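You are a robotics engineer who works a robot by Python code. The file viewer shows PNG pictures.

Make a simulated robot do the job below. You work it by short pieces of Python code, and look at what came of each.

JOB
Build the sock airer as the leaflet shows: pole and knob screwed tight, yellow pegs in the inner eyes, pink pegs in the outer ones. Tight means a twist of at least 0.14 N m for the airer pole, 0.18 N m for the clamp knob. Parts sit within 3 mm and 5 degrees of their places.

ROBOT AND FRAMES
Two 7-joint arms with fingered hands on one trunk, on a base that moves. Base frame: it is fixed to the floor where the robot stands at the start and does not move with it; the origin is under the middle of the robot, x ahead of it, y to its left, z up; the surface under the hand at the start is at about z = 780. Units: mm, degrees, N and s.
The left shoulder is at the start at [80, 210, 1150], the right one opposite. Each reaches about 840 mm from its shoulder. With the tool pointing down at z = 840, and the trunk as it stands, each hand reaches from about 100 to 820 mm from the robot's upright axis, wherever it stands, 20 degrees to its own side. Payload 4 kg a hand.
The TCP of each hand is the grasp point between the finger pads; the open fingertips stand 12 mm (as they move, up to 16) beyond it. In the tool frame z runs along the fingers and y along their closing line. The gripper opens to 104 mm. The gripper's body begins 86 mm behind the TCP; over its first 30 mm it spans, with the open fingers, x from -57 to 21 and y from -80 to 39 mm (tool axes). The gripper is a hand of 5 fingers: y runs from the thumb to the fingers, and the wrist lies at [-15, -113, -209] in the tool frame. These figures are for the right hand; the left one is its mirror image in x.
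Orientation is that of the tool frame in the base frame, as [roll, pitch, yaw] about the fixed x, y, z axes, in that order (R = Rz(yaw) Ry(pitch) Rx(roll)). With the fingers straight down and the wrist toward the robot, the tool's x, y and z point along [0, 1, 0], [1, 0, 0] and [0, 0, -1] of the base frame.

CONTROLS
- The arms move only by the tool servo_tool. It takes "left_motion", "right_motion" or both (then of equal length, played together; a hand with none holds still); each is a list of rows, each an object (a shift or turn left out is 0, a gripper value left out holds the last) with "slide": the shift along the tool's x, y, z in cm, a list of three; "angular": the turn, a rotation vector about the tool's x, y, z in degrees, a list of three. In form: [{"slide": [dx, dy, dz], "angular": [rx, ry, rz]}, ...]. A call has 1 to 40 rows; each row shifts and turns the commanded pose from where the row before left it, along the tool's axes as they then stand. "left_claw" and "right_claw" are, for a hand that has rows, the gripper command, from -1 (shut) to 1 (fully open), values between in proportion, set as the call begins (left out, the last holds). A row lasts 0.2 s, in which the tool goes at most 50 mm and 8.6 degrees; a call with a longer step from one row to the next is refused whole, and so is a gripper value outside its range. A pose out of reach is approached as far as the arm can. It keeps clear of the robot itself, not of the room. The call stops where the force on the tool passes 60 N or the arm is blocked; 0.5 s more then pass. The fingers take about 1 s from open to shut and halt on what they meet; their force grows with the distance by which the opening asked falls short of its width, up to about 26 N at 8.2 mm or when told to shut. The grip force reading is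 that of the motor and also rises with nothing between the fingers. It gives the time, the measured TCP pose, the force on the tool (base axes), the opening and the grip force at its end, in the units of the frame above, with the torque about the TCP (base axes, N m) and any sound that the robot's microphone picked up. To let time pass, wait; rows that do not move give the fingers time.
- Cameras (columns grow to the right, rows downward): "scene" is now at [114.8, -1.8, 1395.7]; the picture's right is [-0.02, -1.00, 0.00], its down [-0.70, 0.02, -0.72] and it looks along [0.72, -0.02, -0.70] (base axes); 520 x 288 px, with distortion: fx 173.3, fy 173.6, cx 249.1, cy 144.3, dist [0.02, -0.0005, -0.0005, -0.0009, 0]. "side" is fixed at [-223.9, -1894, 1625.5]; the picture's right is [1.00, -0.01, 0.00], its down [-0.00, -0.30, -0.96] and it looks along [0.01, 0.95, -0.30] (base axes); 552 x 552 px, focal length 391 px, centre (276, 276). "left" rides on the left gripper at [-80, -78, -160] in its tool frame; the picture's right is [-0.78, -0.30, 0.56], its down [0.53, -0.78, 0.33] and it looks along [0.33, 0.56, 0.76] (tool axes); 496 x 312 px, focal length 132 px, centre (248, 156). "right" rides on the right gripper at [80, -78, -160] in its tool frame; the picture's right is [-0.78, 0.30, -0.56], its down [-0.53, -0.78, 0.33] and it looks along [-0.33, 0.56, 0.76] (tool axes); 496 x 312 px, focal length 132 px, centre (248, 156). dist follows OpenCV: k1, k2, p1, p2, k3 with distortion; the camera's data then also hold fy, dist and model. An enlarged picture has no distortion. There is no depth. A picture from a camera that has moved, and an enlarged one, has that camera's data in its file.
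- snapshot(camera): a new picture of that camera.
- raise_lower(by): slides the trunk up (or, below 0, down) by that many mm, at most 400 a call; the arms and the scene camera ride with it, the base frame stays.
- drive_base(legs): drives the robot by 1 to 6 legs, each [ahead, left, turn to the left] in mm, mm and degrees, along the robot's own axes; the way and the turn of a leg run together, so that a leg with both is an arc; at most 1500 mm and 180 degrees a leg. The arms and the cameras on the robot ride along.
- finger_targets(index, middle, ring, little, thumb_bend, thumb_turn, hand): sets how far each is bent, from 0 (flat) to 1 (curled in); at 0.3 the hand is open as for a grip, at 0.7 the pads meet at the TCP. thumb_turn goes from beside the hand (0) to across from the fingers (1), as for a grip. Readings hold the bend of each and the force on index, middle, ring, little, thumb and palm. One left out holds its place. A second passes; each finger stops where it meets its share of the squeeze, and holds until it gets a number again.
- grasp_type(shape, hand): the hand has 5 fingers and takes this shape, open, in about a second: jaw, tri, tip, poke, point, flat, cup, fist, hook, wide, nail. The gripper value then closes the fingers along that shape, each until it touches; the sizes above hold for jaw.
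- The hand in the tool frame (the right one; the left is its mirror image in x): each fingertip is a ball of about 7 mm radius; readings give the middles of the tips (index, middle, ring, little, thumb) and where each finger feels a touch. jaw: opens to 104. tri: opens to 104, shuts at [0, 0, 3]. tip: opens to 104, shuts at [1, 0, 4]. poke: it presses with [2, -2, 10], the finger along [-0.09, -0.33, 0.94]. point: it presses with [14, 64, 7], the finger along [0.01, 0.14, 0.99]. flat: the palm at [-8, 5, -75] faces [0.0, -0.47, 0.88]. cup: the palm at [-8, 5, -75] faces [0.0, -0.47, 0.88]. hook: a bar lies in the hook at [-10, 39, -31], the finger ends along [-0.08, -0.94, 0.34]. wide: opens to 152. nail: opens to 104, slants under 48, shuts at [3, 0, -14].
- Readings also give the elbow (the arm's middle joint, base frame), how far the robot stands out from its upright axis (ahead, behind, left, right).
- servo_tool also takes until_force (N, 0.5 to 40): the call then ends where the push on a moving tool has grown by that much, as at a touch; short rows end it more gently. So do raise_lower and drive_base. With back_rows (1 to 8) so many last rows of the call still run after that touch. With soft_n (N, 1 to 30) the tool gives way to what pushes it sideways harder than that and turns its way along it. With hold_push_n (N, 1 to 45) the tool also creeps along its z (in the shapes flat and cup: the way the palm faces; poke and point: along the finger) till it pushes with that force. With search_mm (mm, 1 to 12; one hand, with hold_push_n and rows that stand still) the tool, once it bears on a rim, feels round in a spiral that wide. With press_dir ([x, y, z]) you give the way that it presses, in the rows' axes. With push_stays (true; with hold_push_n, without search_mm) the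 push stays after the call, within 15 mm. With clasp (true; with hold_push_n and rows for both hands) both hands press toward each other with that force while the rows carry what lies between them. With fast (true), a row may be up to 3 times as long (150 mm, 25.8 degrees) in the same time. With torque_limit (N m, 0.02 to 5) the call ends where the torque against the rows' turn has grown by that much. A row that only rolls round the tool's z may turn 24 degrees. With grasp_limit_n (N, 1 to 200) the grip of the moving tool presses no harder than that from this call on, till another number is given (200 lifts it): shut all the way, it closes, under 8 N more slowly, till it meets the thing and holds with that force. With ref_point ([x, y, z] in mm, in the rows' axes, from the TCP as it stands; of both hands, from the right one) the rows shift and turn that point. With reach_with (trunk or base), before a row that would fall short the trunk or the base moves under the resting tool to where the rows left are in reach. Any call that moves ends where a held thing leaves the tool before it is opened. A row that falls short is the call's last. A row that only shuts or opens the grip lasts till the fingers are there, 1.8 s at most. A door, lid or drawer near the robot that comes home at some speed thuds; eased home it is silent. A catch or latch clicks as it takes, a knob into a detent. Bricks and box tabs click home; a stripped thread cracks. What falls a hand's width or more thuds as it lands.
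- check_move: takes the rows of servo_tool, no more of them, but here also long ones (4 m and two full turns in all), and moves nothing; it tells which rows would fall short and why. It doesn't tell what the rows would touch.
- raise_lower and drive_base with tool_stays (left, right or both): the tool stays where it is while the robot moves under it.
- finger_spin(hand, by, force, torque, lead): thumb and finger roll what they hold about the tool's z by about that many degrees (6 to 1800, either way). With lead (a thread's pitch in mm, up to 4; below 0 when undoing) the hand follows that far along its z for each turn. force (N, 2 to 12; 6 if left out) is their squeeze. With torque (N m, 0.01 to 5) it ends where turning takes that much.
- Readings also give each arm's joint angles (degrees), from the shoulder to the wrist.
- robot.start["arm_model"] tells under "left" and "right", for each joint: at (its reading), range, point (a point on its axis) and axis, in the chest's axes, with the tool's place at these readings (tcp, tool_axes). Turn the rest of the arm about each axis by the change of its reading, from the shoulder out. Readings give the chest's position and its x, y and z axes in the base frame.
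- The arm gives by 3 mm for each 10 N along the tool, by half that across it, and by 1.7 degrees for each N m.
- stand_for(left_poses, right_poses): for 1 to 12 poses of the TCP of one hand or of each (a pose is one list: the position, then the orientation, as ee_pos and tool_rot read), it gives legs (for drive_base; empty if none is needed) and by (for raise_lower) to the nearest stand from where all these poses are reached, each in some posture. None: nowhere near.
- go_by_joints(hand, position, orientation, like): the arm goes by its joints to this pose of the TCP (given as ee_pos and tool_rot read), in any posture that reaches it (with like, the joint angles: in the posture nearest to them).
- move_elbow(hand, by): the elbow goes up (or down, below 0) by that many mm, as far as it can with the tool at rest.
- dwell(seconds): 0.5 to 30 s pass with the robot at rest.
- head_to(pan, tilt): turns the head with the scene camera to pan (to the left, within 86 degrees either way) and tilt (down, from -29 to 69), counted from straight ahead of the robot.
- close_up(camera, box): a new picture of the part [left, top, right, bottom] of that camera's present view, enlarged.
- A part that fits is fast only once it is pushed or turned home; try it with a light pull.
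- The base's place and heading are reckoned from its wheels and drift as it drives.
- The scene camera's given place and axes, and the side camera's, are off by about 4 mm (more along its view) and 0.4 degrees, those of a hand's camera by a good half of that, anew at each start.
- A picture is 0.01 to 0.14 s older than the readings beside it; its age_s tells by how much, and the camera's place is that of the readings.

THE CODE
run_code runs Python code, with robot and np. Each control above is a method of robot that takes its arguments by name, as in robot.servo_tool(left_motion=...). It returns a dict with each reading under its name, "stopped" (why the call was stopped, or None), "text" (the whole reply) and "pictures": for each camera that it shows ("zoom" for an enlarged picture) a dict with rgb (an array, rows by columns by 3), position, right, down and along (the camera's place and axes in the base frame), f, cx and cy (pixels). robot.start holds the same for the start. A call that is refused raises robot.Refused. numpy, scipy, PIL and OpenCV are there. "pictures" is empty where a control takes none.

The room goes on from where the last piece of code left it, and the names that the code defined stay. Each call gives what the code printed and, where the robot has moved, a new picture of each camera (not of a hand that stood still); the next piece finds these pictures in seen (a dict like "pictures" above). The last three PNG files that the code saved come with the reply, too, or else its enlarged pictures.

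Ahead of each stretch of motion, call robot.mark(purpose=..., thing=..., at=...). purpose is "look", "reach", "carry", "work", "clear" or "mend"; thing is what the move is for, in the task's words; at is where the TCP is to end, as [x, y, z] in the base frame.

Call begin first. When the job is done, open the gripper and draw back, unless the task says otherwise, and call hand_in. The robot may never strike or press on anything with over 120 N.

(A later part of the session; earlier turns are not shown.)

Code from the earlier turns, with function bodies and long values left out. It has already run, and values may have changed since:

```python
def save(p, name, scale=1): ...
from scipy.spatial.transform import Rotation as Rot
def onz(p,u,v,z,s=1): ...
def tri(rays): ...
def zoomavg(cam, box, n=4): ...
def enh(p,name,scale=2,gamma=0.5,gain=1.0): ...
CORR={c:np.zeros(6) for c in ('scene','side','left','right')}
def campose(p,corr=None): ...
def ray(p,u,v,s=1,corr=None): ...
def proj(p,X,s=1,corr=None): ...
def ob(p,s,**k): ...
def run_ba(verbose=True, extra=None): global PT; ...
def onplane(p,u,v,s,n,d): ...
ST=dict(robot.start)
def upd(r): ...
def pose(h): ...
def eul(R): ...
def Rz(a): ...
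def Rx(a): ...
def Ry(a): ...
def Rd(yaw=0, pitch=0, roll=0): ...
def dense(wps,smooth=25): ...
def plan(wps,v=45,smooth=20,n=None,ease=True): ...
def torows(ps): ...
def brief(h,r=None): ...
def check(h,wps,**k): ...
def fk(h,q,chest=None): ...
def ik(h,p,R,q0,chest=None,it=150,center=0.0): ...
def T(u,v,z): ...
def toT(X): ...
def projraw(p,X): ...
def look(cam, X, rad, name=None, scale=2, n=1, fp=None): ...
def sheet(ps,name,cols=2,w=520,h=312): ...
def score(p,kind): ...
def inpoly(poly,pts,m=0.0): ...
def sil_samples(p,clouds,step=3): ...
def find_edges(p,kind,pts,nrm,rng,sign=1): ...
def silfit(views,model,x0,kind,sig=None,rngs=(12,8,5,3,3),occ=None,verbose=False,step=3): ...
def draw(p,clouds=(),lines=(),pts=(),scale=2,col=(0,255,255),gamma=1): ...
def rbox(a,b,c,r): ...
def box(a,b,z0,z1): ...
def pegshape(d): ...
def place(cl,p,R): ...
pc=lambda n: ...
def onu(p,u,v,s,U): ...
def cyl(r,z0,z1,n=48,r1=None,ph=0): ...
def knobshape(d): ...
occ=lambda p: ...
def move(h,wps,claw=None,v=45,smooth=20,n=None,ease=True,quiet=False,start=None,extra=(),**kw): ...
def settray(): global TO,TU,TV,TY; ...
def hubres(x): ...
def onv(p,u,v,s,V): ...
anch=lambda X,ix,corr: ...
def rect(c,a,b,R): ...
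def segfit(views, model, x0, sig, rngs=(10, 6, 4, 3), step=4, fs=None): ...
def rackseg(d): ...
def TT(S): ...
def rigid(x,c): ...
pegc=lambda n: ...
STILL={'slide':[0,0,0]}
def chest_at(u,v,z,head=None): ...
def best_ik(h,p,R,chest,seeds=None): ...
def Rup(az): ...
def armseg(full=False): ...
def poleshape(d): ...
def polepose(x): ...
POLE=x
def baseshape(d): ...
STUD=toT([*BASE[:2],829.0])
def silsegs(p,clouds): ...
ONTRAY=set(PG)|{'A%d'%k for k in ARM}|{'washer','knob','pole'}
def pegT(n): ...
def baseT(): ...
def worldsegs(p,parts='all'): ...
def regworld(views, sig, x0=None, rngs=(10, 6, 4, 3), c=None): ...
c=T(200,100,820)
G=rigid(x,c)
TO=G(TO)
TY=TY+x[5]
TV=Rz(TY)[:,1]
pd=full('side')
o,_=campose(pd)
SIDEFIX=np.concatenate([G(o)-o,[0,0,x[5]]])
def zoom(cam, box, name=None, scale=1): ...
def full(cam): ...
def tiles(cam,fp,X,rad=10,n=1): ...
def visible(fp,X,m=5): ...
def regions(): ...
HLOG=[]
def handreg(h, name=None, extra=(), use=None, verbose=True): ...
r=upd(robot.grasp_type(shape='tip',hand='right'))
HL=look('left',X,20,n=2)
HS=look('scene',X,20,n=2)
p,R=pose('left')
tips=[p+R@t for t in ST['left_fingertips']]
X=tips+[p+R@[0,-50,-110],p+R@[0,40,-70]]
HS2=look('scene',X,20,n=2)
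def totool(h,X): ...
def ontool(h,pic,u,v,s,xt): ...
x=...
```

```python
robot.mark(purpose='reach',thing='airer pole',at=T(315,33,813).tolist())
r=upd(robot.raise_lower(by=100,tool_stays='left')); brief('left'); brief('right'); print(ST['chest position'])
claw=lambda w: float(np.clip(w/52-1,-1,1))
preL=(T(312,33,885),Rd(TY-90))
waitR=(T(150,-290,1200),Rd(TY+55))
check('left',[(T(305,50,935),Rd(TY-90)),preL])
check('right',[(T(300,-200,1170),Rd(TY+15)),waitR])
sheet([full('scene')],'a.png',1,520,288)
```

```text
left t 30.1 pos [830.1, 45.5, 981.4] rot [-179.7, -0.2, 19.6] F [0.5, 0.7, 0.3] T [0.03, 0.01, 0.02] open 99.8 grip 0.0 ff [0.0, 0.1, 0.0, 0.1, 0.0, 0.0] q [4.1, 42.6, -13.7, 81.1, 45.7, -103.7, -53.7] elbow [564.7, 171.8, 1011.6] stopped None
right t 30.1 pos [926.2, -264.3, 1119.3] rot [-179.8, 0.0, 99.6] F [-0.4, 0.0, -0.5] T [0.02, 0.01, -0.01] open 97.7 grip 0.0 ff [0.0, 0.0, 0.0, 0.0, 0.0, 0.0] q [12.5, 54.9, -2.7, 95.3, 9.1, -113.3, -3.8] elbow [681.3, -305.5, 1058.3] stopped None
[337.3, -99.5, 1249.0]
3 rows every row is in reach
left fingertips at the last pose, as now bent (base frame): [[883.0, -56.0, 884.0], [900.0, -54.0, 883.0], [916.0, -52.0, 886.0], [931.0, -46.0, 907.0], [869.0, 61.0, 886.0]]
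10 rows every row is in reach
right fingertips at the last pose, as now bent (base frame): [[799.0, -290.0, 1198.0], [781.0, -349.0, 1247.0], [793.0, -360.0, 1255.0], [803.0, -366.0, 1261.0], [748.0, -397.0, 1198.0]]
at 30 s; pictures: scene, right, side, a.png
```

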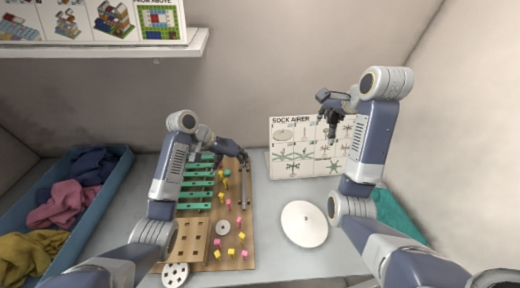

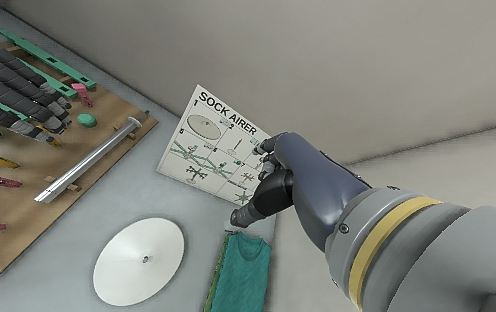

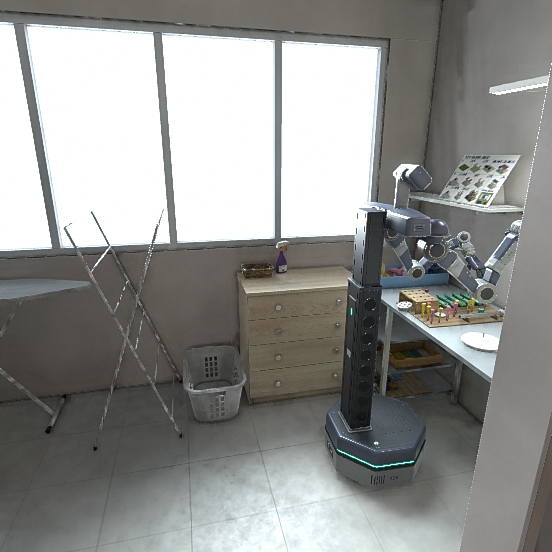

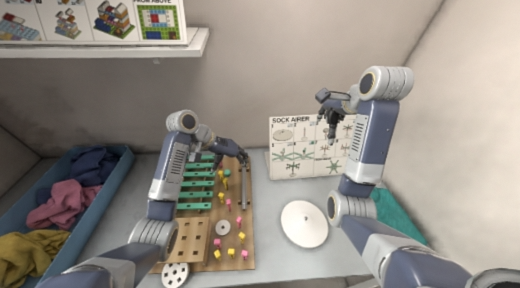

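```python
def move2(wl,wr,cl=None,cr=None,v=45,smooth=20,**kw):
    n=max(len(plan([pose('left')]+wl,v=v,smooth=smooth)),len(plan([pose('right')]+wr,v=v,smooth=smooth)))-1
    a={'left_motion':torows(plan([pose('left')]+wl,n=n,smooth=smooth)),'right_motion':torows(plan([pose('right')]+wr,n=n,smooth=smooth))}
    if cl is not None: a['left_claw']=cl
    if cr is not None: a['right_claw']=cr
    r=upd(robot.servo_tool(**a,**kw))
    for h,w in (('left',wl),('right',wr)):
        p,R=pose(h); print(n,'rows; err',p-w[-1][0],Rot.from_matrix(R@w[-1][1].T).as_rotvec(degrees=True)); brief(h)
    return r
preL=(T(315,33,880),Rd(TY-90))
robot.mark(purpose='reach',thing='airer pole',at=T(315,33,812).tolist())
r=move2([(T(312,36,935),Rd(TY-90)),preL],[(T(300,-200,1170),Rd(TY+15)),waitR],cl=claw(48),cr=claw(40))
print(ST['left_fingertips'],ST['right_fingertips'],ST['chest position'])
pt,Rt,fix=handreg('left','a.png'); print(toT(pt),Rot.from_matrix(Rt@preL[1].T).as_rotvec(degrees=True))
tips=[pt+Rt@t for t in ST['left_fingertips']]
draw(look('scene',tips+[pt+Rt@[0,-30,-95]],25,n=2),pts=tips,gamma=.7).save('b.png')
```

```text
10 rows; err [-1.88 -1.37  2.5 ] [-0.43  0.13  0.43]
left t 33.2 pos [880.5, 2.0, 882.5] rot [179.6, 0.2, 10.3] F [0.3, 0.4, 0.5] T [0.01, 0.0, -0.01] open 48.5 grip 0.1 ff [0.0, 0.0, 0.0, 0.0, 0.1, 0.0] q [-2.5, 46.7, -16.1, 52.7, 47.5, -86.9, -72.4] elbow [585.4, 152.3, 1029.4] stopped None
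10 rows; err [-2.09 -0.57 -0.7 ] [-0.08 -0.4  -0.17]
right t 33.2 pos [773.1, -343.7, 1199.3] rot [179.9, 0.4, 154.7] F [0.5, 0.7, 0.1] T [0.01, -0.01, -0.01] open 41.2 grip 0.1 ff [0.1, 0.0, 0.0, 0.0, 0.0, 0.0] q [65.1, 74.2, -32.0, 98.1, 98.3, -115.4, -22.8] elbow [601.7, -533.6, 1150.8] stopped None
[[-6.3, 31.2, 4.2], [11.3, 30.5, 4.8], [27.3, 31.3, 1.3], [43.1, 34.2, -13.0], [0.5, -31.5, 3.3]] [[-0.4, 27.6, 4.4], [-8.8, -3.7, -46.8], [-25.6, -6.8, -55.0], [-36.2, -8.0, -62.2], [-0.7, -28.3, 1.7]] [338.0, -98.8, 1250.6]
left true-read [ 1.04  3.54 -1.39] [-0.01 -0.01  0.09] in tool [ 1.66 -3.31  1.37] {'n': [406, 713, 187], 'med': 0.27, 'sd': array([0.11, 0.07, 0.13, 0.03, 0.07, 0.01])}
[314.54  35.28 881.11] [-0.44  0.12  0.52]
at 33 s; pictures: scene, right, left, side, a.png, b.png
```

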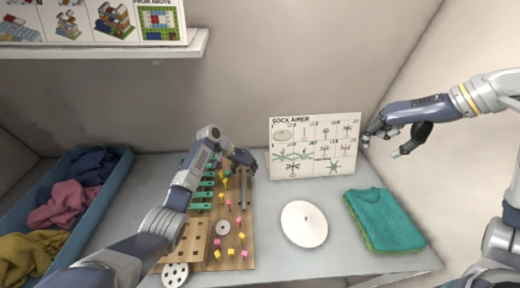

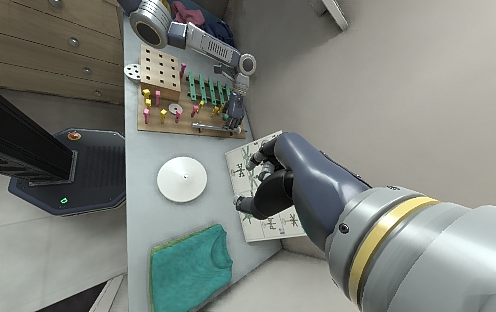

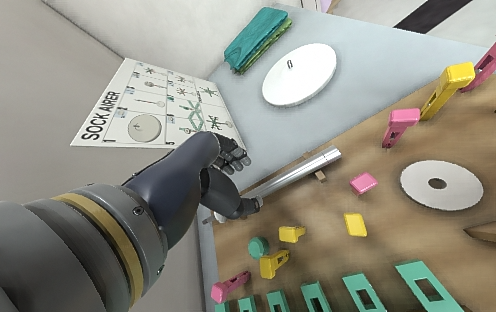

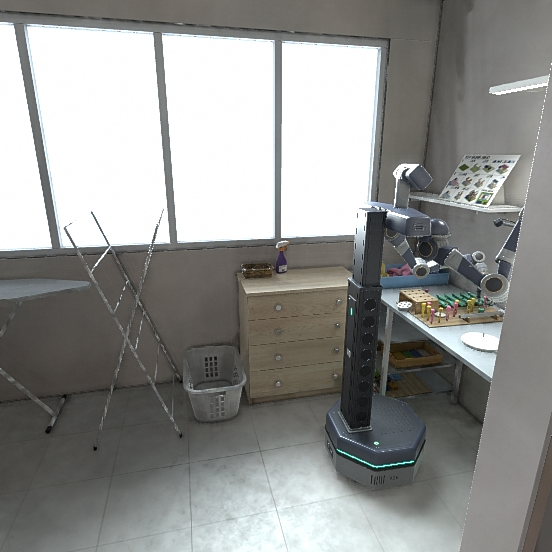

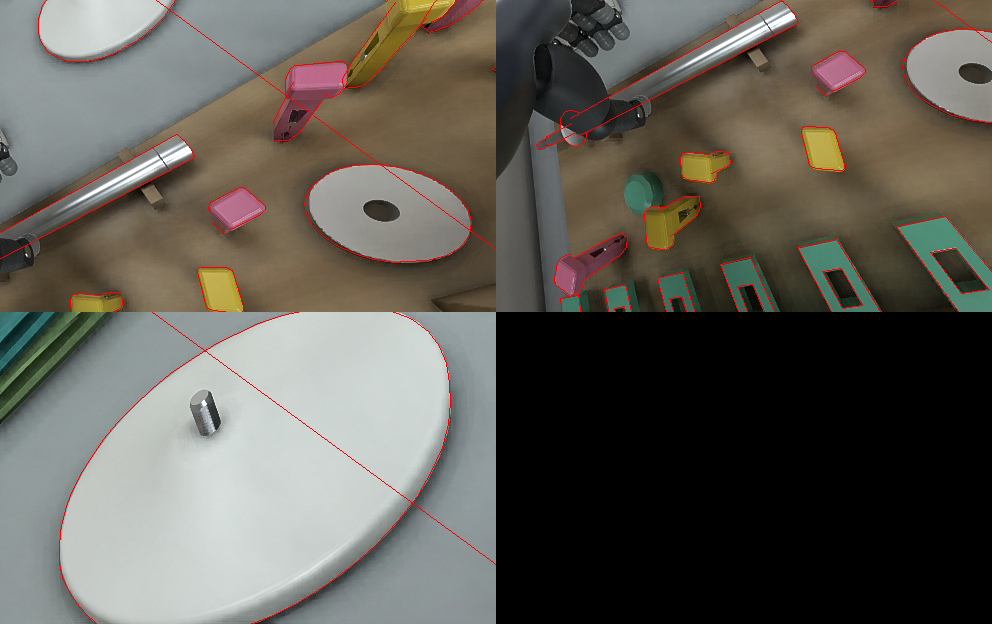

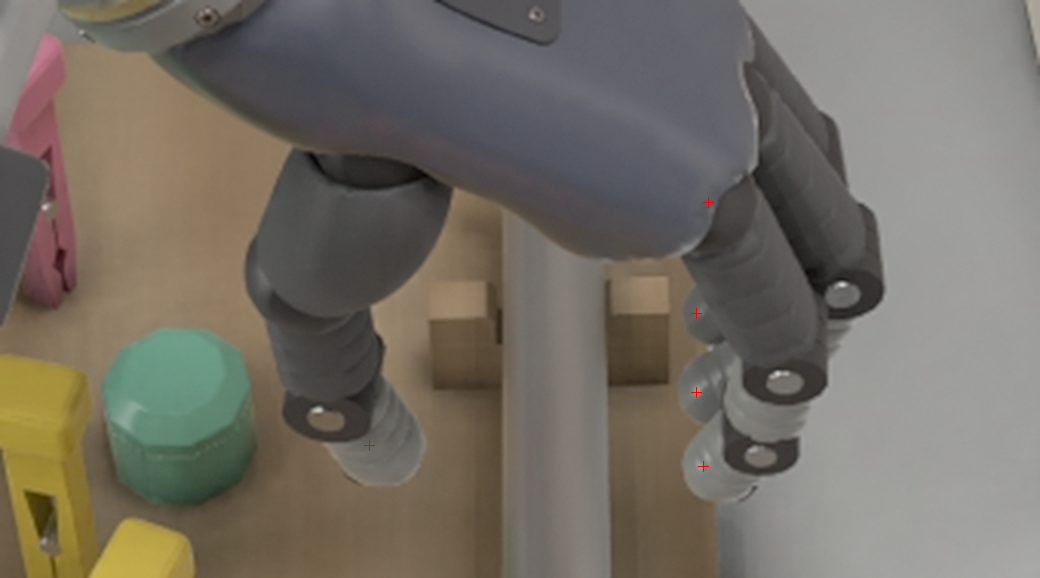

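```python
CAMR={'left':np.array([[-0.78,-0.30,0.56],[0.53,-0.78,0.33],[0.33,0.56,0.76]]).T,'right':np.array([[-0.78,0.30,-0.56],[-0.53,-0.78,0.33],[-0.33,0.56,0.76]]).T}
def shift_mount(h,d):
    CORR[h][:3]+=CAMR[h].T@np.array(d,float)
    for i,e in enumerate(HLOG):
        if e[0]==h: HLOG[i]=(*e[:4],e[4]-e[5]@np.array(d,float),*e[5:])
shift_mount('left',[1.5,-2.6,0.6])
_w=worldsegs
def worldsegs(p,parts='all'):
    S=_w(p); o,Rc=campose(p); return S[((S-o)@Rc[:,2]>25).all(1)]
pt,Rt,fixL=handreg('left'); print(toT(pt))
ptR,RtR,fixR=handreg('right','a.png')
tips=[pt+Rt@t for t in ST['left_fingertips']]
v=look('left',tips[:1]+tips[4:],18,n=2); v['fix']=fixL; draw(v,pts=tips,gamma=.6).save('b.png')
v=look('right',tips+[pt+Rt@[0,-30,-95]],18,n=2); v['fix']=fixR; draw(v,pts=tips,gamma=.7).save('c.png')
```

```text
left true-read [ 0.04  0.7  -0.79] [-0.01 -0.    0.1 ] in tool [ 0.17 -0.69  0.79] {'n': [409, 718, 191], 'med': 0.25, 'sd': array([0.11, 0.07, 0.13, 0.03, 0.07, 0.01])}
[313.07  32.66 881.71]
right true-read [-0.21 -0.94  0.42] [-0.1   0.09  0.11] in tool [-0.22 -0.94 -0.42] {'n': [591, 571, 940, 693, 213], 'med': 0.25, 'sd': array([0.25, 0.19, 0.33, 0.03, 0.03, 0.02])}
at 33 s; pictures: a.png, b.png, c.png
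```

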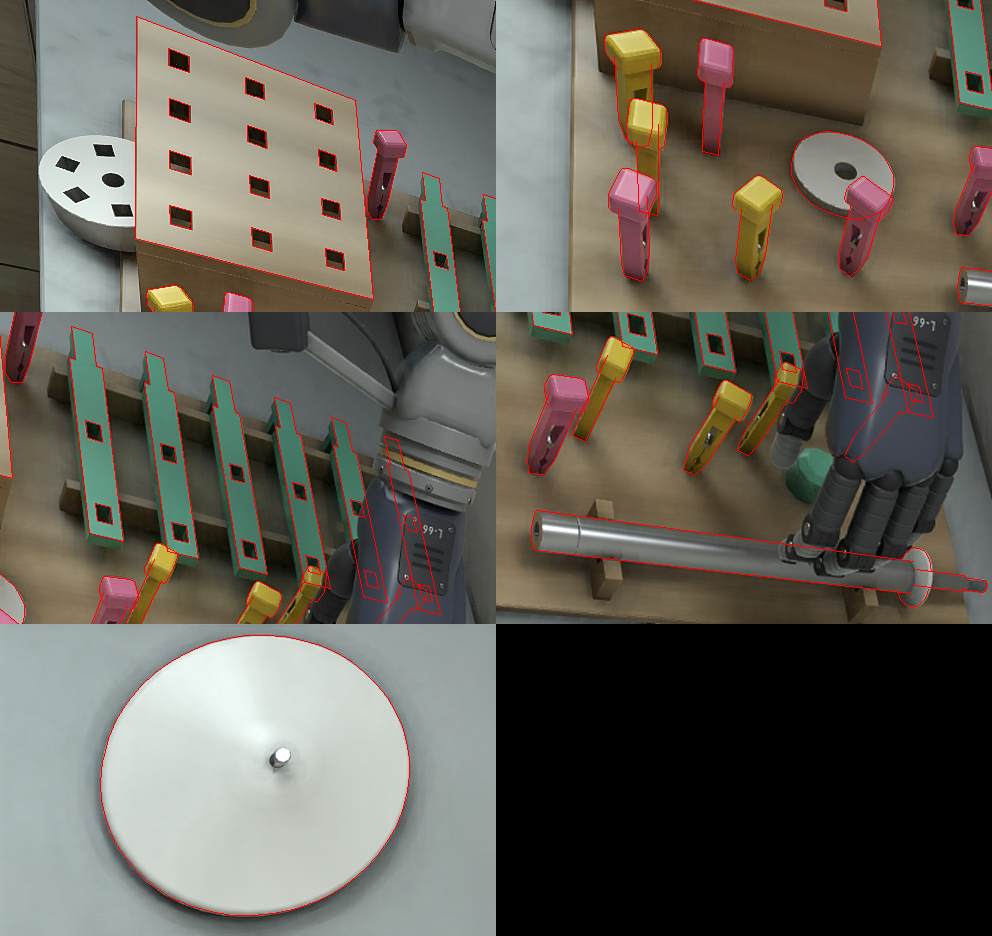

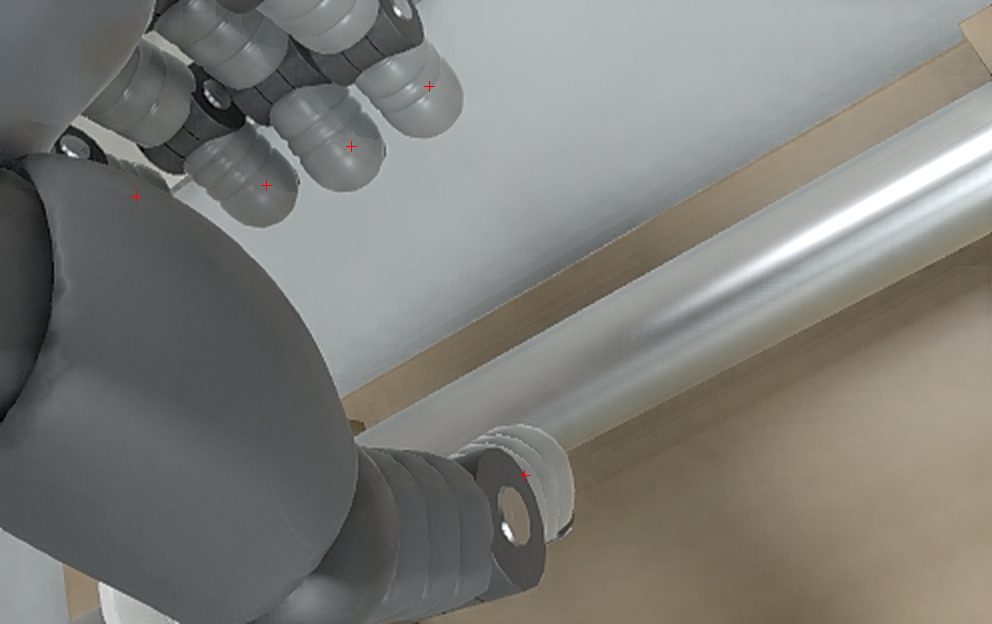

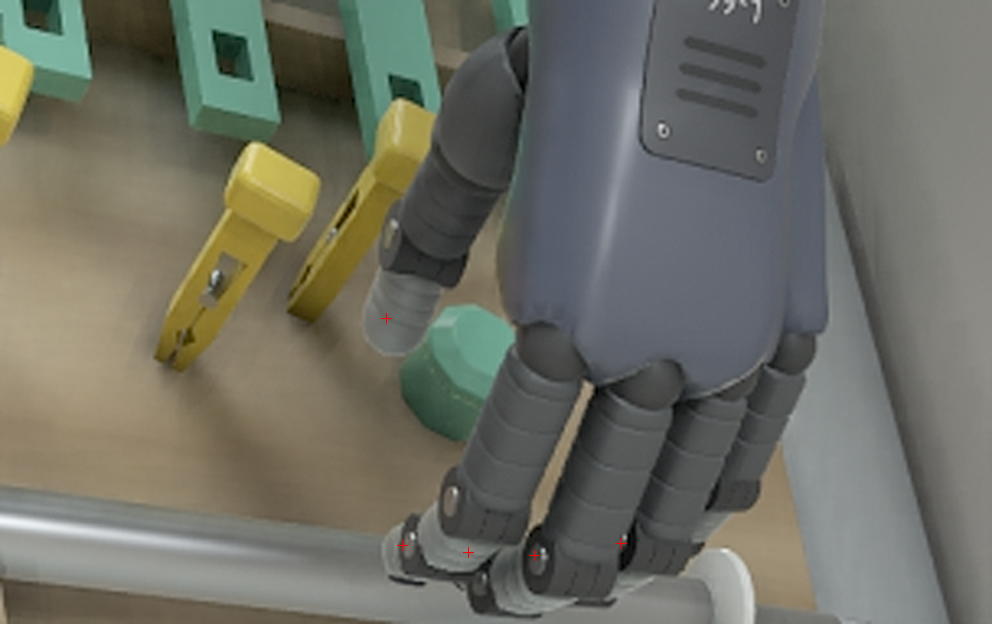

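```python
shift_mount('left',[-1.5,0,0]); pt=pt-Rt@[-1.5,0,0]
tgt=(T(316,32.8,812.5),Rd(TY-90))
robot.mark(purpose='reach',thing='airer pole',at=tgt[0].tolist())
r=move('left',[tgt],start=(pt,Rt),v=20)
def grip(h,c=-1,n=1,**k):
    r=upd(robot.servo_tool(**{h+'_motion':[STILL]*n,h+'_claw':c},**k)); brief(h); print(ST[h+'_fingertips'],r.get(h+'_touch')); 
    for l in r['text'].split('\n'):
        if not l.startswith(('left_','right_','t:','trunk','robot x','stands','chest','head')): print('  >',l)
    return r
r=grip('left',-1)
p,R=pose('left'); tips=[p+R@t for t in ST['left_fingertips']]
draw(look('scene',tips+[p+R@[0,-30,-95]],35,n=2),gamma=.7).save('a.png')
draw(look('left',tips,35,n=2),gamma=.7).save('b.png')
```

```text
5 rows; err [-1.1   1.95  1.6 ] [ 0.31 -0.05 -0.67]
left t 34.5 pos [882.3, 5.3, 814.1] rot [-179.7, -0.1, 9.2] F [-0.2, -0.2, 0.6] T [0.01, 0.03, 0.01] open 48.5 grip 0.2 ff [0.0, 0.0, 0.0, 0.1, 0.1, 0.0] q [-3.7, 45.3, -16.1, 41.7, 47.7, -78.3, -81.2] elbow [577.0, 147.2, 1025.1] stopped None
left t 36.4 pos [882.3, 5.2, 813.0] rot [-179.7, -0.1, 9.2] F [-1.1, -1.3, 0.1] T [0.02, -0.03, -0.09] open 17.9 grip 25.8 ff [7.9, 4.1, 2.9, 0.9, 14.8, 0.0] q [-3.8, 45.3, -16.1, 41.6, 47.7, -78.2, -81.3] elbow [577.0, 147.2, 1025.1] stopped None
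[[-5.3, 13.2, 2.9], [10.9, 14.2, 3.4], [28.1, 14.5, -0.1], [42.5, 11.2, -11.8], [0.1, -14.9, 2.4]] [[-6.7, 9.1, 1.0], [10.7, 8.6, 1.1], [26.8, 10.3, -0.2], [42.5, 7.2, -8.7], [-0.1, -12.2, 1.8]]
  > left joints allow a turn about the tool's z of: [30.0, -180.0]
at 36 s; pictures: scene, left, side, a.png, b.png
```

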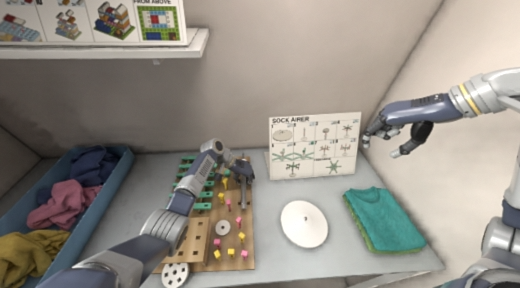

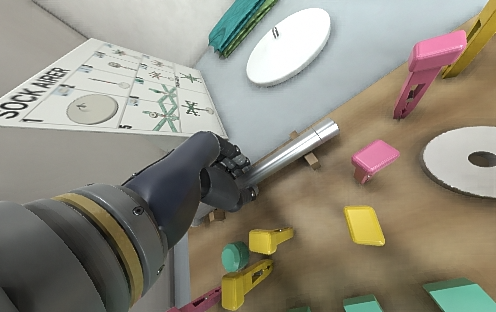

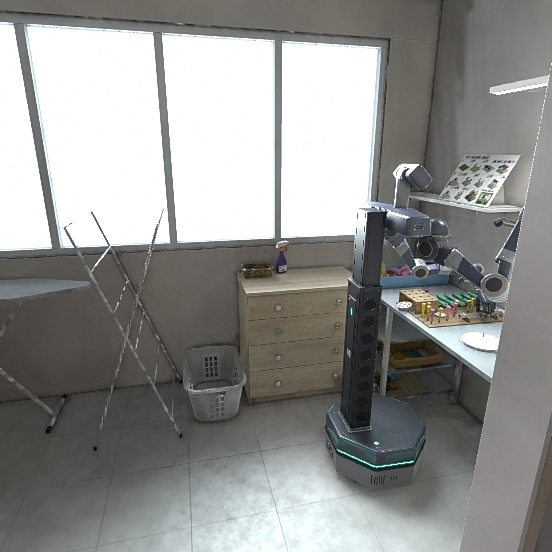

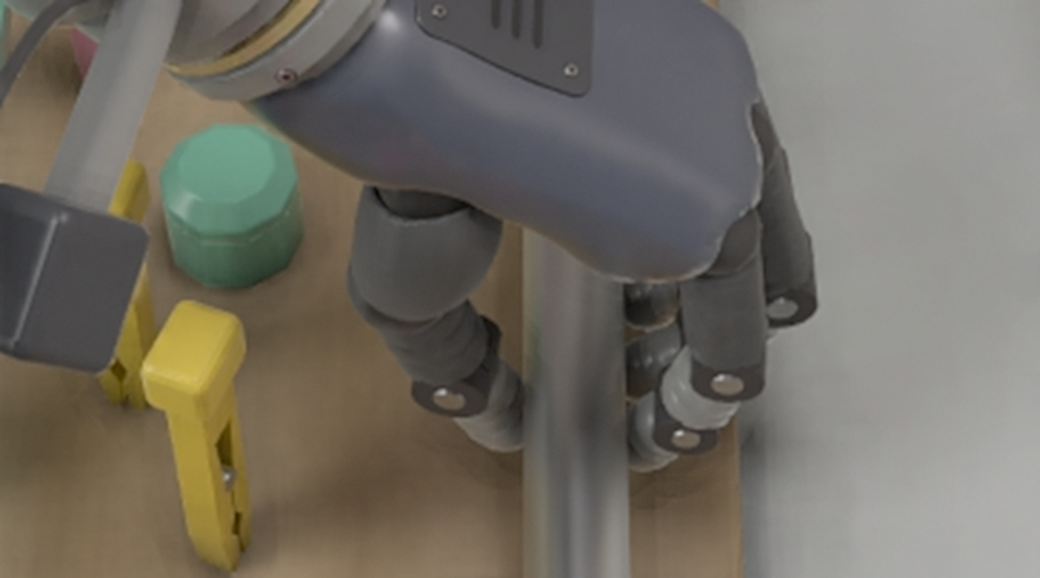

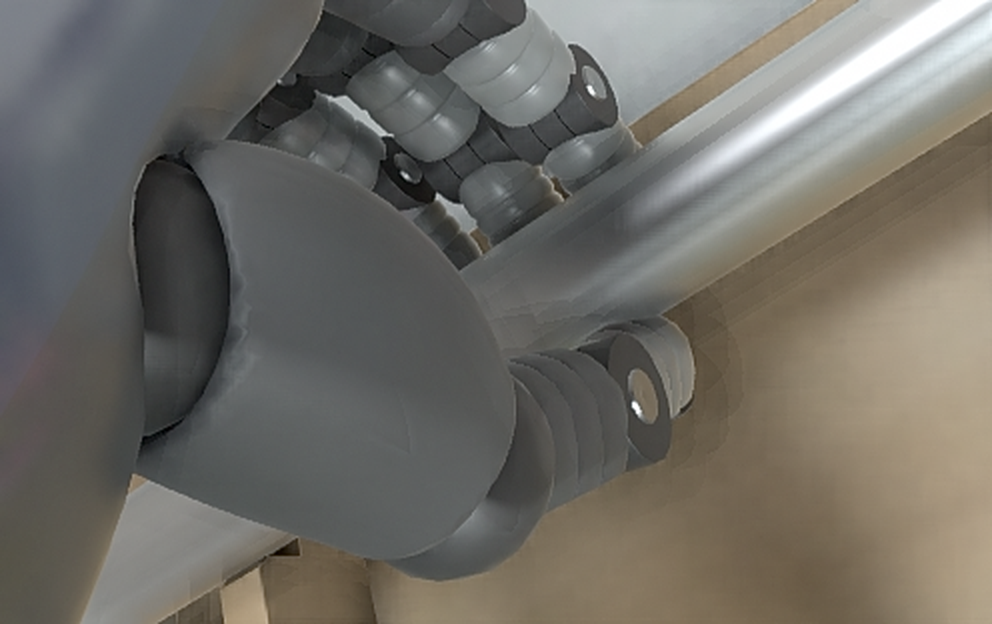

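```python
ONTRAY.discard('pole')
pt,Rt,fixL=handreg('left'); print(toT(pt),Rot.from_matrix(Rt@tgt[1].T).as_rotvec(degrees=True))
ptR,RtR,fixR=handreg('right')
def lookf(cam,X,rad,fix=None,**k):
    v=look(cam,X,rad,**k)
    if fix is not None: v['fix']=fix
    return v
PSH=[11,247.3,250,20,5.9,291,4.7,308.5]
b,Rp=polepose(POLE)
vs=[lookf('left',[b,b+Rp[:,2]*100],18,fixL,n=2),look('scene',[b,b+Rp[:,2]*100],18,n=2),lookf('right',[b,b+Rp[:,2]*308],18,fixR,n=2)]
x,info=silfit(vs,lambda x: place(poleshape(PSH),*polepose(x)),POLE[:5],'E',sig=[2,2,2,2,2],rngs=(12,8,5,3)); print(x,info)
b,Rp=polepose(x); bH=Rt.T@(b-pt); aH=Rt.T@Rp[:,2]; print('pole bottom in hand',bH,'axis',aH)
sheet([draw(v,place(poleshape(PSH),b,Rp),scale=1) for v in vs],'a.png')
Rpk=Rd(TY-90)
def Rer(t,az): return Rz(az)@Rot.from_rotvec(-TV*np.radians(t)).as_matrix()@Rpk
print(Rer(90,-20),Rup(TY-20))
hov=T(STUD[0],STUD[1],829+14)-Rer(90,-20)@bH
wps=[(T(316,33,870),Rpk),(T(290,15,945),Rer(10,0)),(T(210,-90,1010),Rer(55,-10)),(hov+[0,0,35],Rer(88,-20)),(hov,Rer(90,-20))]
ps=plan([(pt,Rt)]+wps,smooth=20,v=40)
for a,B in ps: print(toT(a).round(0),'bottom',toT(a+B@bH).round(0),'top',toT(a+B@(bH+308*aH)).round(0),'cam',toT(a+B@[-80,-78,-160]).round(0),'wrist',toT(a+B@[15,-113,-209]).round(0))
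print(robot.check_move(left_motion=torows(ps))['text'])
```

```text
left true-read [ 1.28  0.09 -0.17] [ 0.07 -0.02  0.02] in tool [1.28 0.11 0.17] {'n': [310, 275, 195], 'med': 0.33, 'sd': array([0.07, 0.07, 0.2 , 0.02, 0.07, 0.02])}
[316.51  34.69 812.83] [ 0.38 -0.07 -0.65]
right true-read [-0.35 -1.06  0.36] [-0.1   0.07  0.1 ] in tool [-0.14 -1.11 -0.36] {'n': [586, 558, 920, 519, 213], 'med': 0.28, 'sd': array([0.26, 0.24, 0.35, 0.04, 0.03, 0.02])}
[190.47  34.04 815.34   0.24  -0.81] {'n': [326, 180, 312], 'med': 0.16900566178935253, 'sd': array([0.06, 0.05, 0.1 , 0.03, 0.06])}
pole bottom in hand [-126.01    2.06   -2.82] axis [ 1.   -0.02  0.02]
[[-0.   -0.18  0.98]
 [ 0.   -0.98 -0.18]
 [ 1.   -0.    0.  ]] [[ 0.   -0.18  0.98]
 [ 0.   -0.98 -0.18]
 [ 1.    0.   -0.  ]]
[317.  35. 813.] bottom [190.  34. 815.] top [498.  35. 811.] cam [237. 113. 973.] wrist [ 332.  146. 1023.]
[316.  34. 826.] bottom [190.  33. 829.] top [498.  35. 824.] cam [237. 112. 987.] wrist [ 332.  146. 1036.]
[315.  33. 855.] bottom [189.  31. 857.] top [497.  35. 854.] cam [ 234.  111. 1015.] wrist [ 329.  145. 1065.]
[308.  27. 893.] bottom [182.  25. 889.] top [489.  30. 901.] cam [ 219.  105. 1048.] wrist [ 311.  140. 1102.]
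[295.  18. 928.] bottom [170.  16. 913.] top [476.  21. 952.] cam [ 194.   96. 1075.] wrist [ 281.  131. 1137.]
[282.   4. 951.] bottom [159.   4. 922.] top [459.   4. 994.] cam [ 166.   85. 1085.] wrist [ 246.  119. 1156.]
[270. -11. 961.] bottom [152.  -8. 918.] top [ 441.  -14. 1024.] cam [ 142.   74. 1081.] wrist [ 214.  107. 1160.]
[259. -26. 970.] bottom [146. -21. 915.] top [ 421.  -33. 1052.] cam [ 120.   64. 1074.] wrist [ 184.   96. 1161.]
[248. -41. 979.] bottom [142. -34. 912.] top [ 400.  -50. 1079.] cam [ 100.   53. 1066.] wrist [ 155.   85. 1159.]
[236. -56. 989.] bottom [139. -47. 909.] top [ 376.  -68. 1105.] cam [  82.   42. 1058.] wrist [ 127.   74. 1156.]
[225. -71. 998.] bottom [137. -61. 908.] top [ 350.  -85. 1129.] cam [  66.   32. 1049.] wrist [ 101.   63. 1151.]
[ 213.  -86. 1006.] bottom [136. -76. 907.] top [ 323. -102. 1150.] cam [  53.   20. 1038.] wrist [  76.   52. 1143.]
[ 202. -105. 1009.] bottom [136. -95. 902.] top [ 295. -120. 1164.] cam [  42.    6. 1021.] wrist [  55.   40. 1127.]
[ 190. -126. 1008.] bottom [ 137. -117.  894.] top [ 266. -139. 1173.] cam [  34.   -9. 1000.] wrist [  37.   27. 1106.]
[ 179. -147. 1007.] bottom [ 138. -140.  888.] top [ 236. -158. 1179.] cam [ 28. -26. 979.] wrist [  21.   13. 1084.]
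[ 167. -169. 1006.] bottom [ 139. -164.  883.] top [ 205. -176. 1183.] cam [ 25. -44. 959.] wrist [   8.   -1. 1061.]
[ 156. -189. 1003.] bottom [ 141. -187.  877.] top [ 175. -192. 1183.] cam [ 23. -62. 937.] wrist [  -3.  -15. 1036.]
[ 150. -200.  983.] bottom [ 144. -200.  857.] top [ 156. -199. 1164.] cam [ 25. -72. 905.] wrist [  -8.  -23. 1001.]
[ 149. -201.  969.] bottom [ 146. -202.  843.] top [ 152. -199. 1151.] cam [ 26. -73. 889.] wrist [ -8. -23. 984.]
every row is in reach
left fingertips at the last pose, as now bent (base frame): [[761.0, -271.0, 963.0], [760.0, -272.0, 980.0], [757.0, -272.0, 997.0], [746.0, -266.0, 1012.0], [764.0, -243.0, 969.0]]
at 36 s; pictures: scene, side, a.png
```

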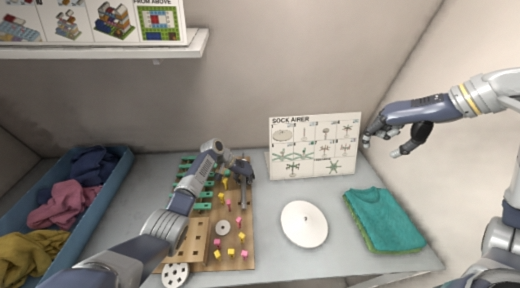

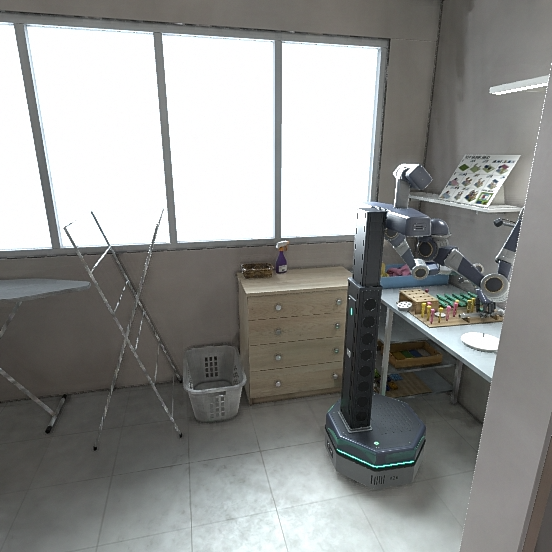

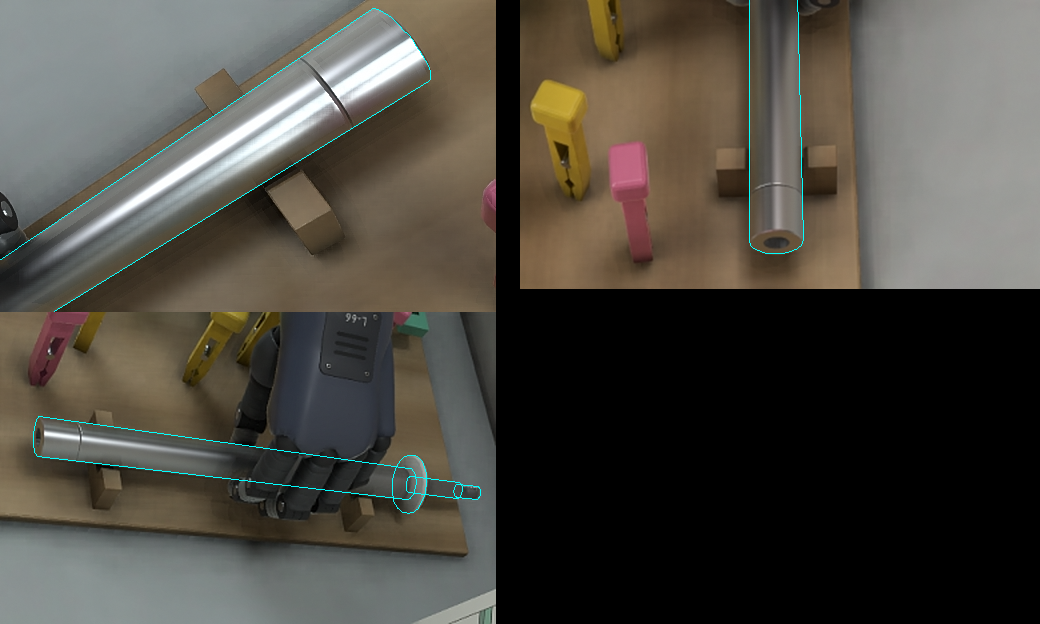

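```python
hov=T(STUD[0],STUD[1],829+18)-Rer(90,-20)@bH
wps=[(T(316,33,870),Rpk),(T(290,15,945),Rer(10,0)),(T(210,-90,1010),Rer(55,-10)),(hov+[0,0,32],Rer(88,-20)),(hov,Rer(90,-20))]
robot.mark(purpose='carry',thing='airer pole',at=hov.tolist())
r=move('left',wps,start=(pt,Rt),v=36)
print(ST['left_touch'])
pt,Rt=pose('left'); ptR,RtR,fixR=handreg('right')
b=pt+Rt@bH
vL=look('left',[b+[0,0,50],T(*STUD)-[0,0,15]],20,'a.png',n=2)
vD=look('side',[b+[0,0,50],T(*STUD)-[0,0,15]],20,n=2); vS=look('scene',[b+[0,0,50],T(*STUD)-[0,0,15]],20,n=2); vR=lookf('right',[b+[0,0,50],T(*STUD)-[0,0,15]],20,fixR,n=2)
sheet([vD,vS,vR],'b.png')
```

```text
20 rows; err [ 0.52 -3.11  0.69] [-0.2   0.04  0.13]
left t 41.0 pos [759.7, -258.6, 973.7] rot [92.1, -89.8, 77.9] F [-0.6, -0.2, -1.6] T [-0.03, -0.04, -0.03] open 8.6 grip 25.9 ff [1.9, 0.0, 1.9, 0.0, 3.6, 0.0] q [-38.4, 4.5, -22.8, 89.3, -53.3, -5.7, -34.9] elbow [387.1, 127.2, 950.1] stopped None
[[-11.7, 22.6, -52.0], None, [26.6, 4.8, -1.1], None, [4.6, -7.5, -22.3]]
right true-read [ 0.67 -0.5  -0.59] [-0.02  0.02  0.18] in tool [-0.81 -0.17  0.59] {'n': [594, 515, 991, 556, 212], 'med': 0.23, 'sd': array([0.24, 0.23, 0.34, 0.03, 0.02, 0.02])}
at 41 s; pictures: scene, left, side, a.png, b.png
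```

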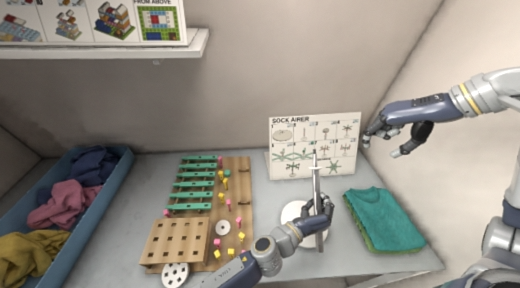

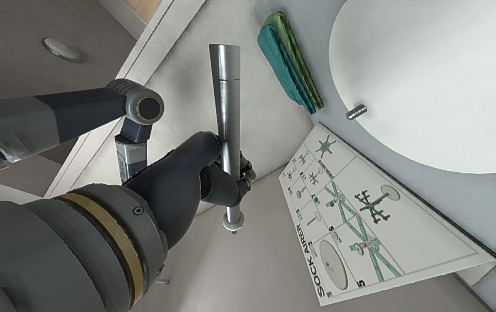

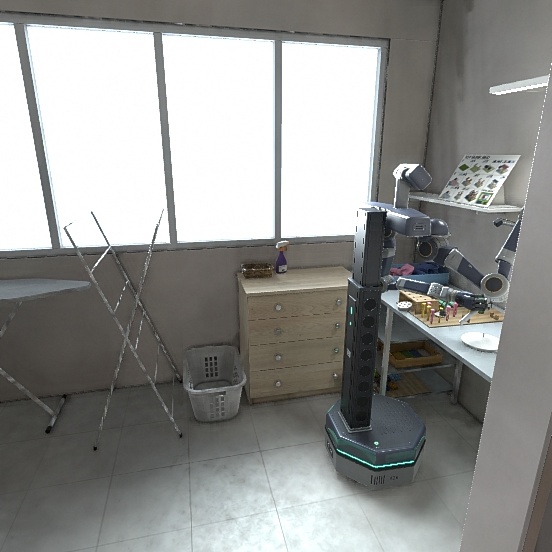

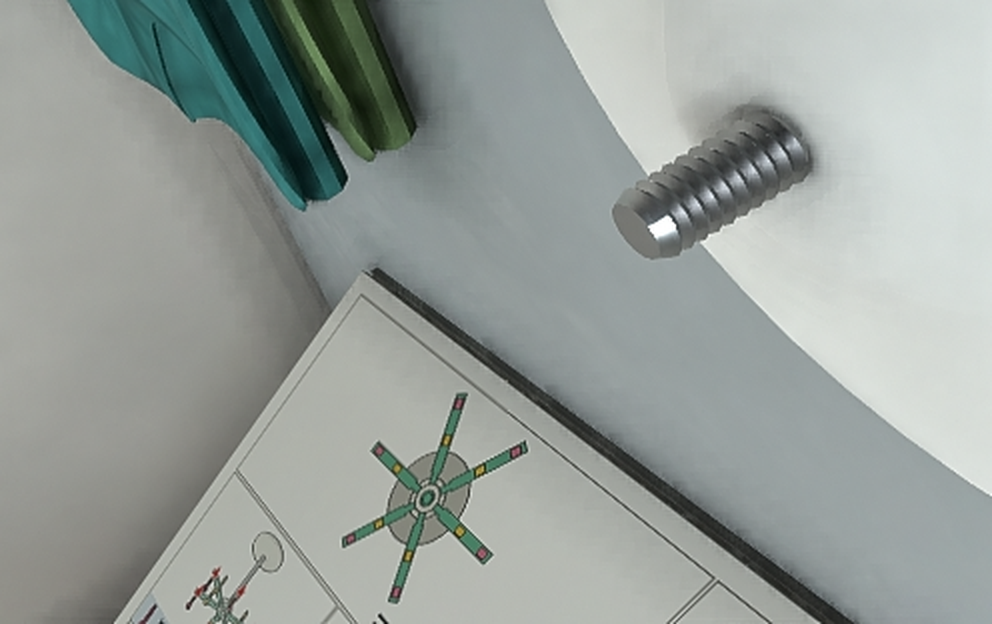

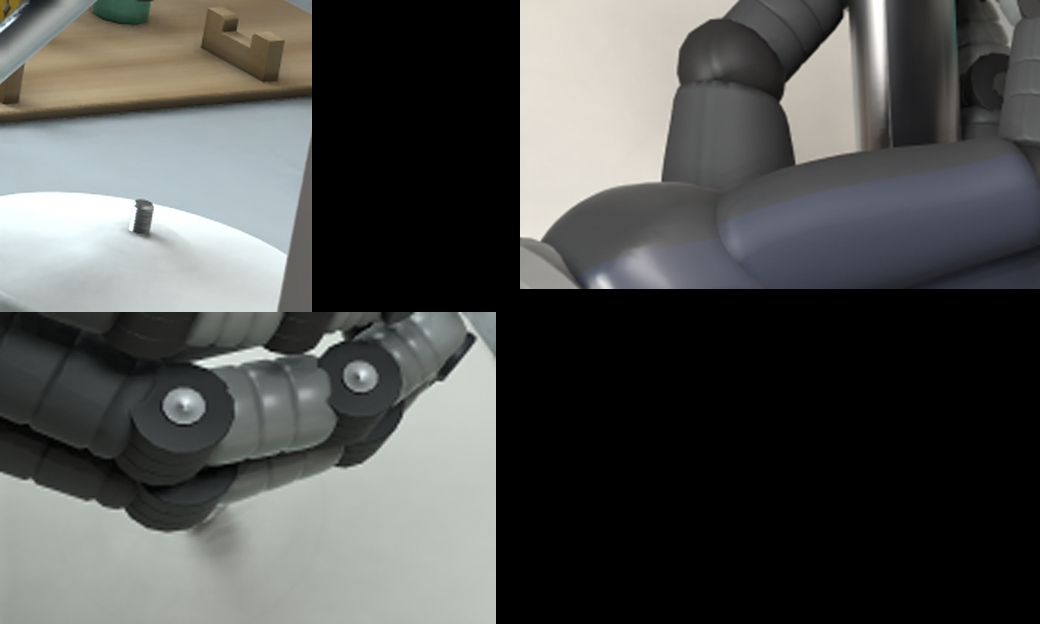

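```python
print(ST['left_fingertips'],ST['left_bend'])
vR=lookf('right',[pt+[0,0,130],pt-[0,0,100]],130,fixR,n=2); save(vR,'a.png',2)
vS=look('scene',[pt+[0,0,130],pt-[0,0,100]],130,n=2); save(vS,'b.png',2)
vL=zoom('left',[150,30,330,250]); save(vL,'c.png',2)
```

```text
[[-5.9, 5.2, 1.8], [10.7, 6.2, 0.3], [27.3, 10.4, -0.7], [42.2, 8.5, -12.9], [2.8, -0.2, -1.8]] [0.71, 0.71, 0.69, 0.71, 0.68, 1.0]
at 41 s; pictures: a.png, b.png, c.png
```

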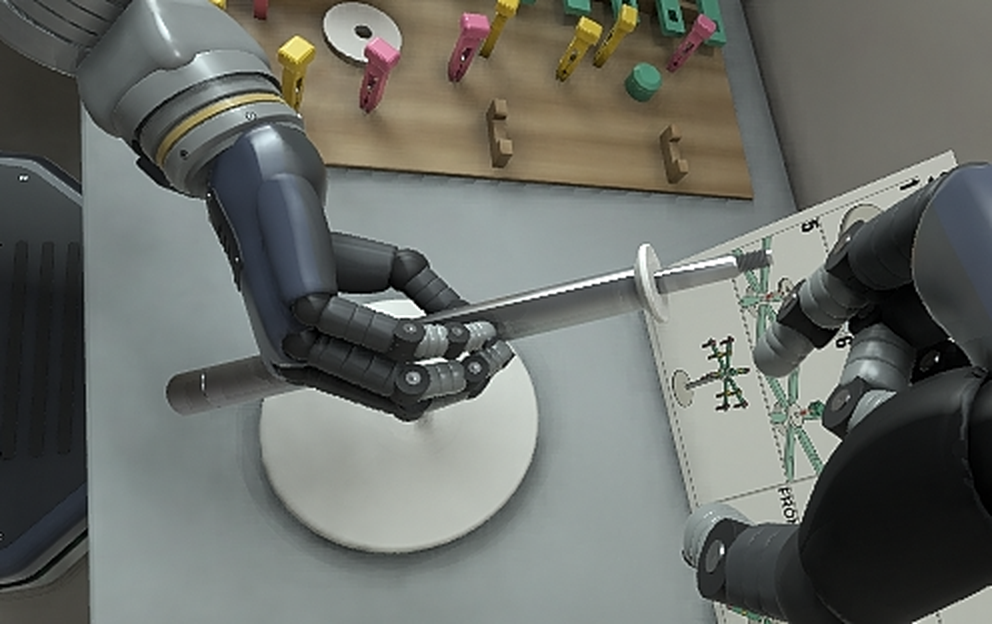

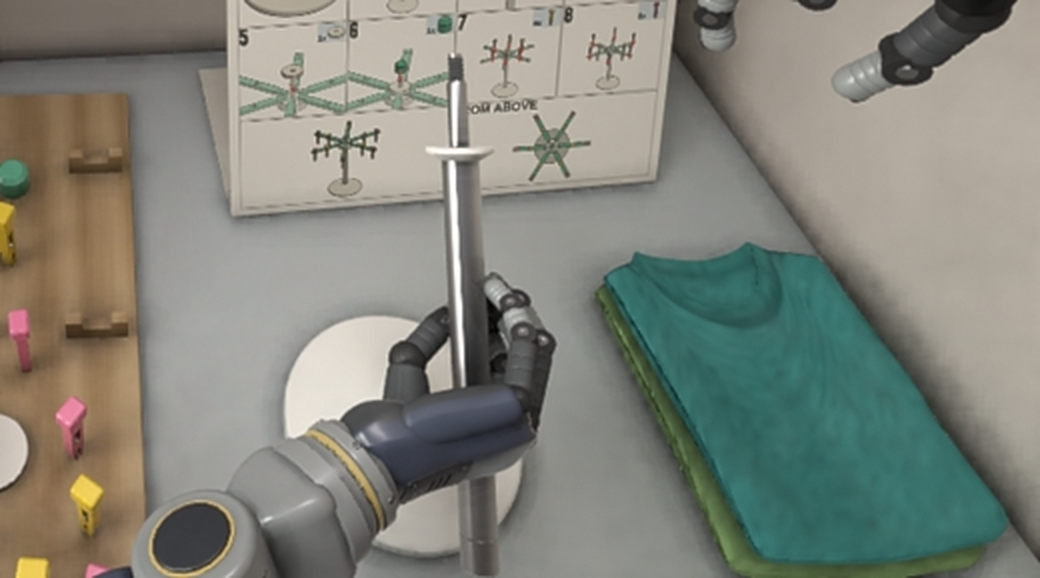

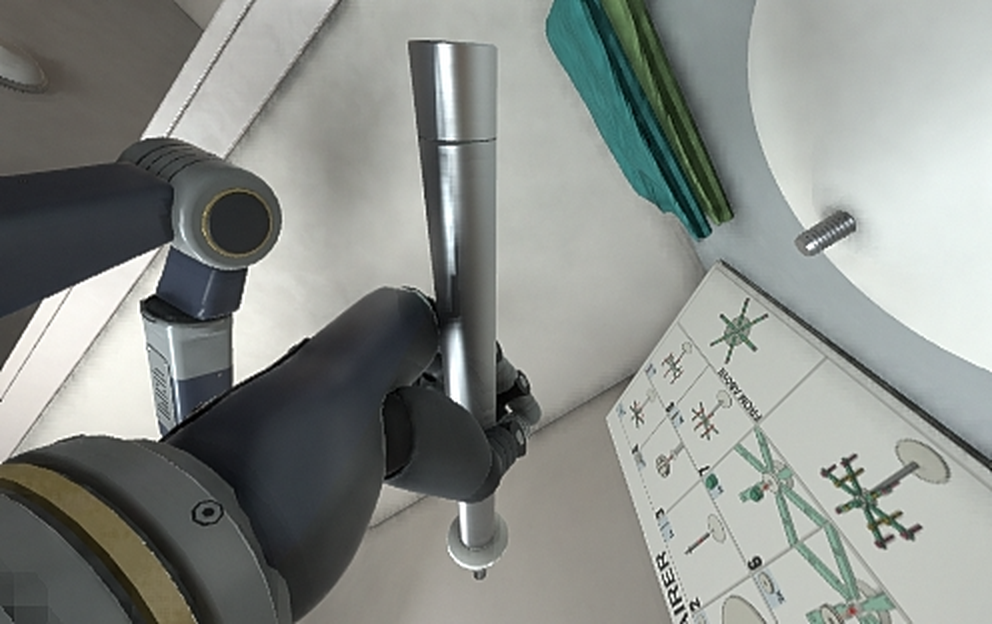

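```python
def axR(a):
    a=np.array(a,float); a/=np.linalg.norm(a); w=np.cross([0,0,1],a); s=np.linalg.norm(w)
    return np.eye(3) if s<1e-9 else Rot.from_rotvec(w/s*np.arctan2(s,a[2])).as_matrix()
b0=tri([ray(vR,175,395,2),ray(vL,453,44,2),ray(vS,480,570,2)]); t0=tri([ray(vR,770,258,2),ray(vS,455,55,2),ray(vL,480,575,2)]); print(b0,t0)
def fitpole(vs,b,a,sig=(3,3,3,2,2),rngs=(12,8,5,3)):
    Ra=axR(a); pp=lambda x:(b+x[:3],Ra@Rx(x[3])@Ry(x[4]))
    x,info=silfit(vs,lambda x: place(poleshape(PSH),*pp(x)),np.zeros(5),'E',sig=sig,rngs=rngs); bb,RR=pp(x); return bb,RR[:,2],info
b,a,info=fitpole([vR,vS,vL],b0[0],t0[0]-b0[0]); print(toT(b),toT(b+308*a),info)
bH=Rt.T@(b-pt); aH=Rt.T@a; print('in hand',bH,aH,'tilt',np.degrees(np.arccos(a[2])))
for t in ST['left_touch']:
    if t is not None:
        d=np.array(t)-bH; s=d@aH; print('touch at',round(s),'normal',(d-s*aH))
for t in ST['left_fingertips']:
    d=np.array(t)-bH; s=d@aH; print('tip at',round(s),(d-s*aH))
print('gravity in hand',Rt.T@[0,0,-1]); print('COM from torque',ST['left_wrist_torque'],ST['left_contact_force'])
sheet([draw(v,place(poleshape(PSH),b,axR(a)),scale=1) for v in (vR,vS,vL)],'a.png')
vD=look('side',[pt,b],50,'b.png',1.8,n=2)
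```

```text
(array([ 630.46, -272.31,  891.93]), [2.211110660096233, 1.7912973618634216, 0.8226365158572686]) (array([ 859.93, -232.68, 1093.  ]), [1.3969490446450448, 0.0890218972963312, 1.32529051502847])
[  21.16 -195.92  892.06] [ 253.85 -196.76 1093.84] {'n': [225, 170, 191], 'med': 0.6641602806336214, 'sd': array([0.14, 0.28, 0.14, 0.1 , 0.1 ])}
in hand [ -81.79   35.58 -123.2 ] [ 0.66 -0.25  0.71] tilt 49.06888469634304
touch at 100 normal [ 4.53 12.18  0.13]
touch at 166 normal [-0.35 10.97  4.21]
touch at 139 normal [-5.02 -7.99  1.8 ]
tip at 146 [-20.15   6.49  20.88]
tip at 156 [-9.83  9.9  12.57]
tip at 165 [ 0.78 16.4   5.08]
tip at 167 [14.65 14.9  -8.24]
tip at 151 [-14.41   2.22  14.08]
gravity in hand [-1. -0.  0.]
COM from torque [-0.03, -0.04, -0.03] [-0.6, -0.2, -1.6]
at 41 s; pictures: a.png, b.png
```

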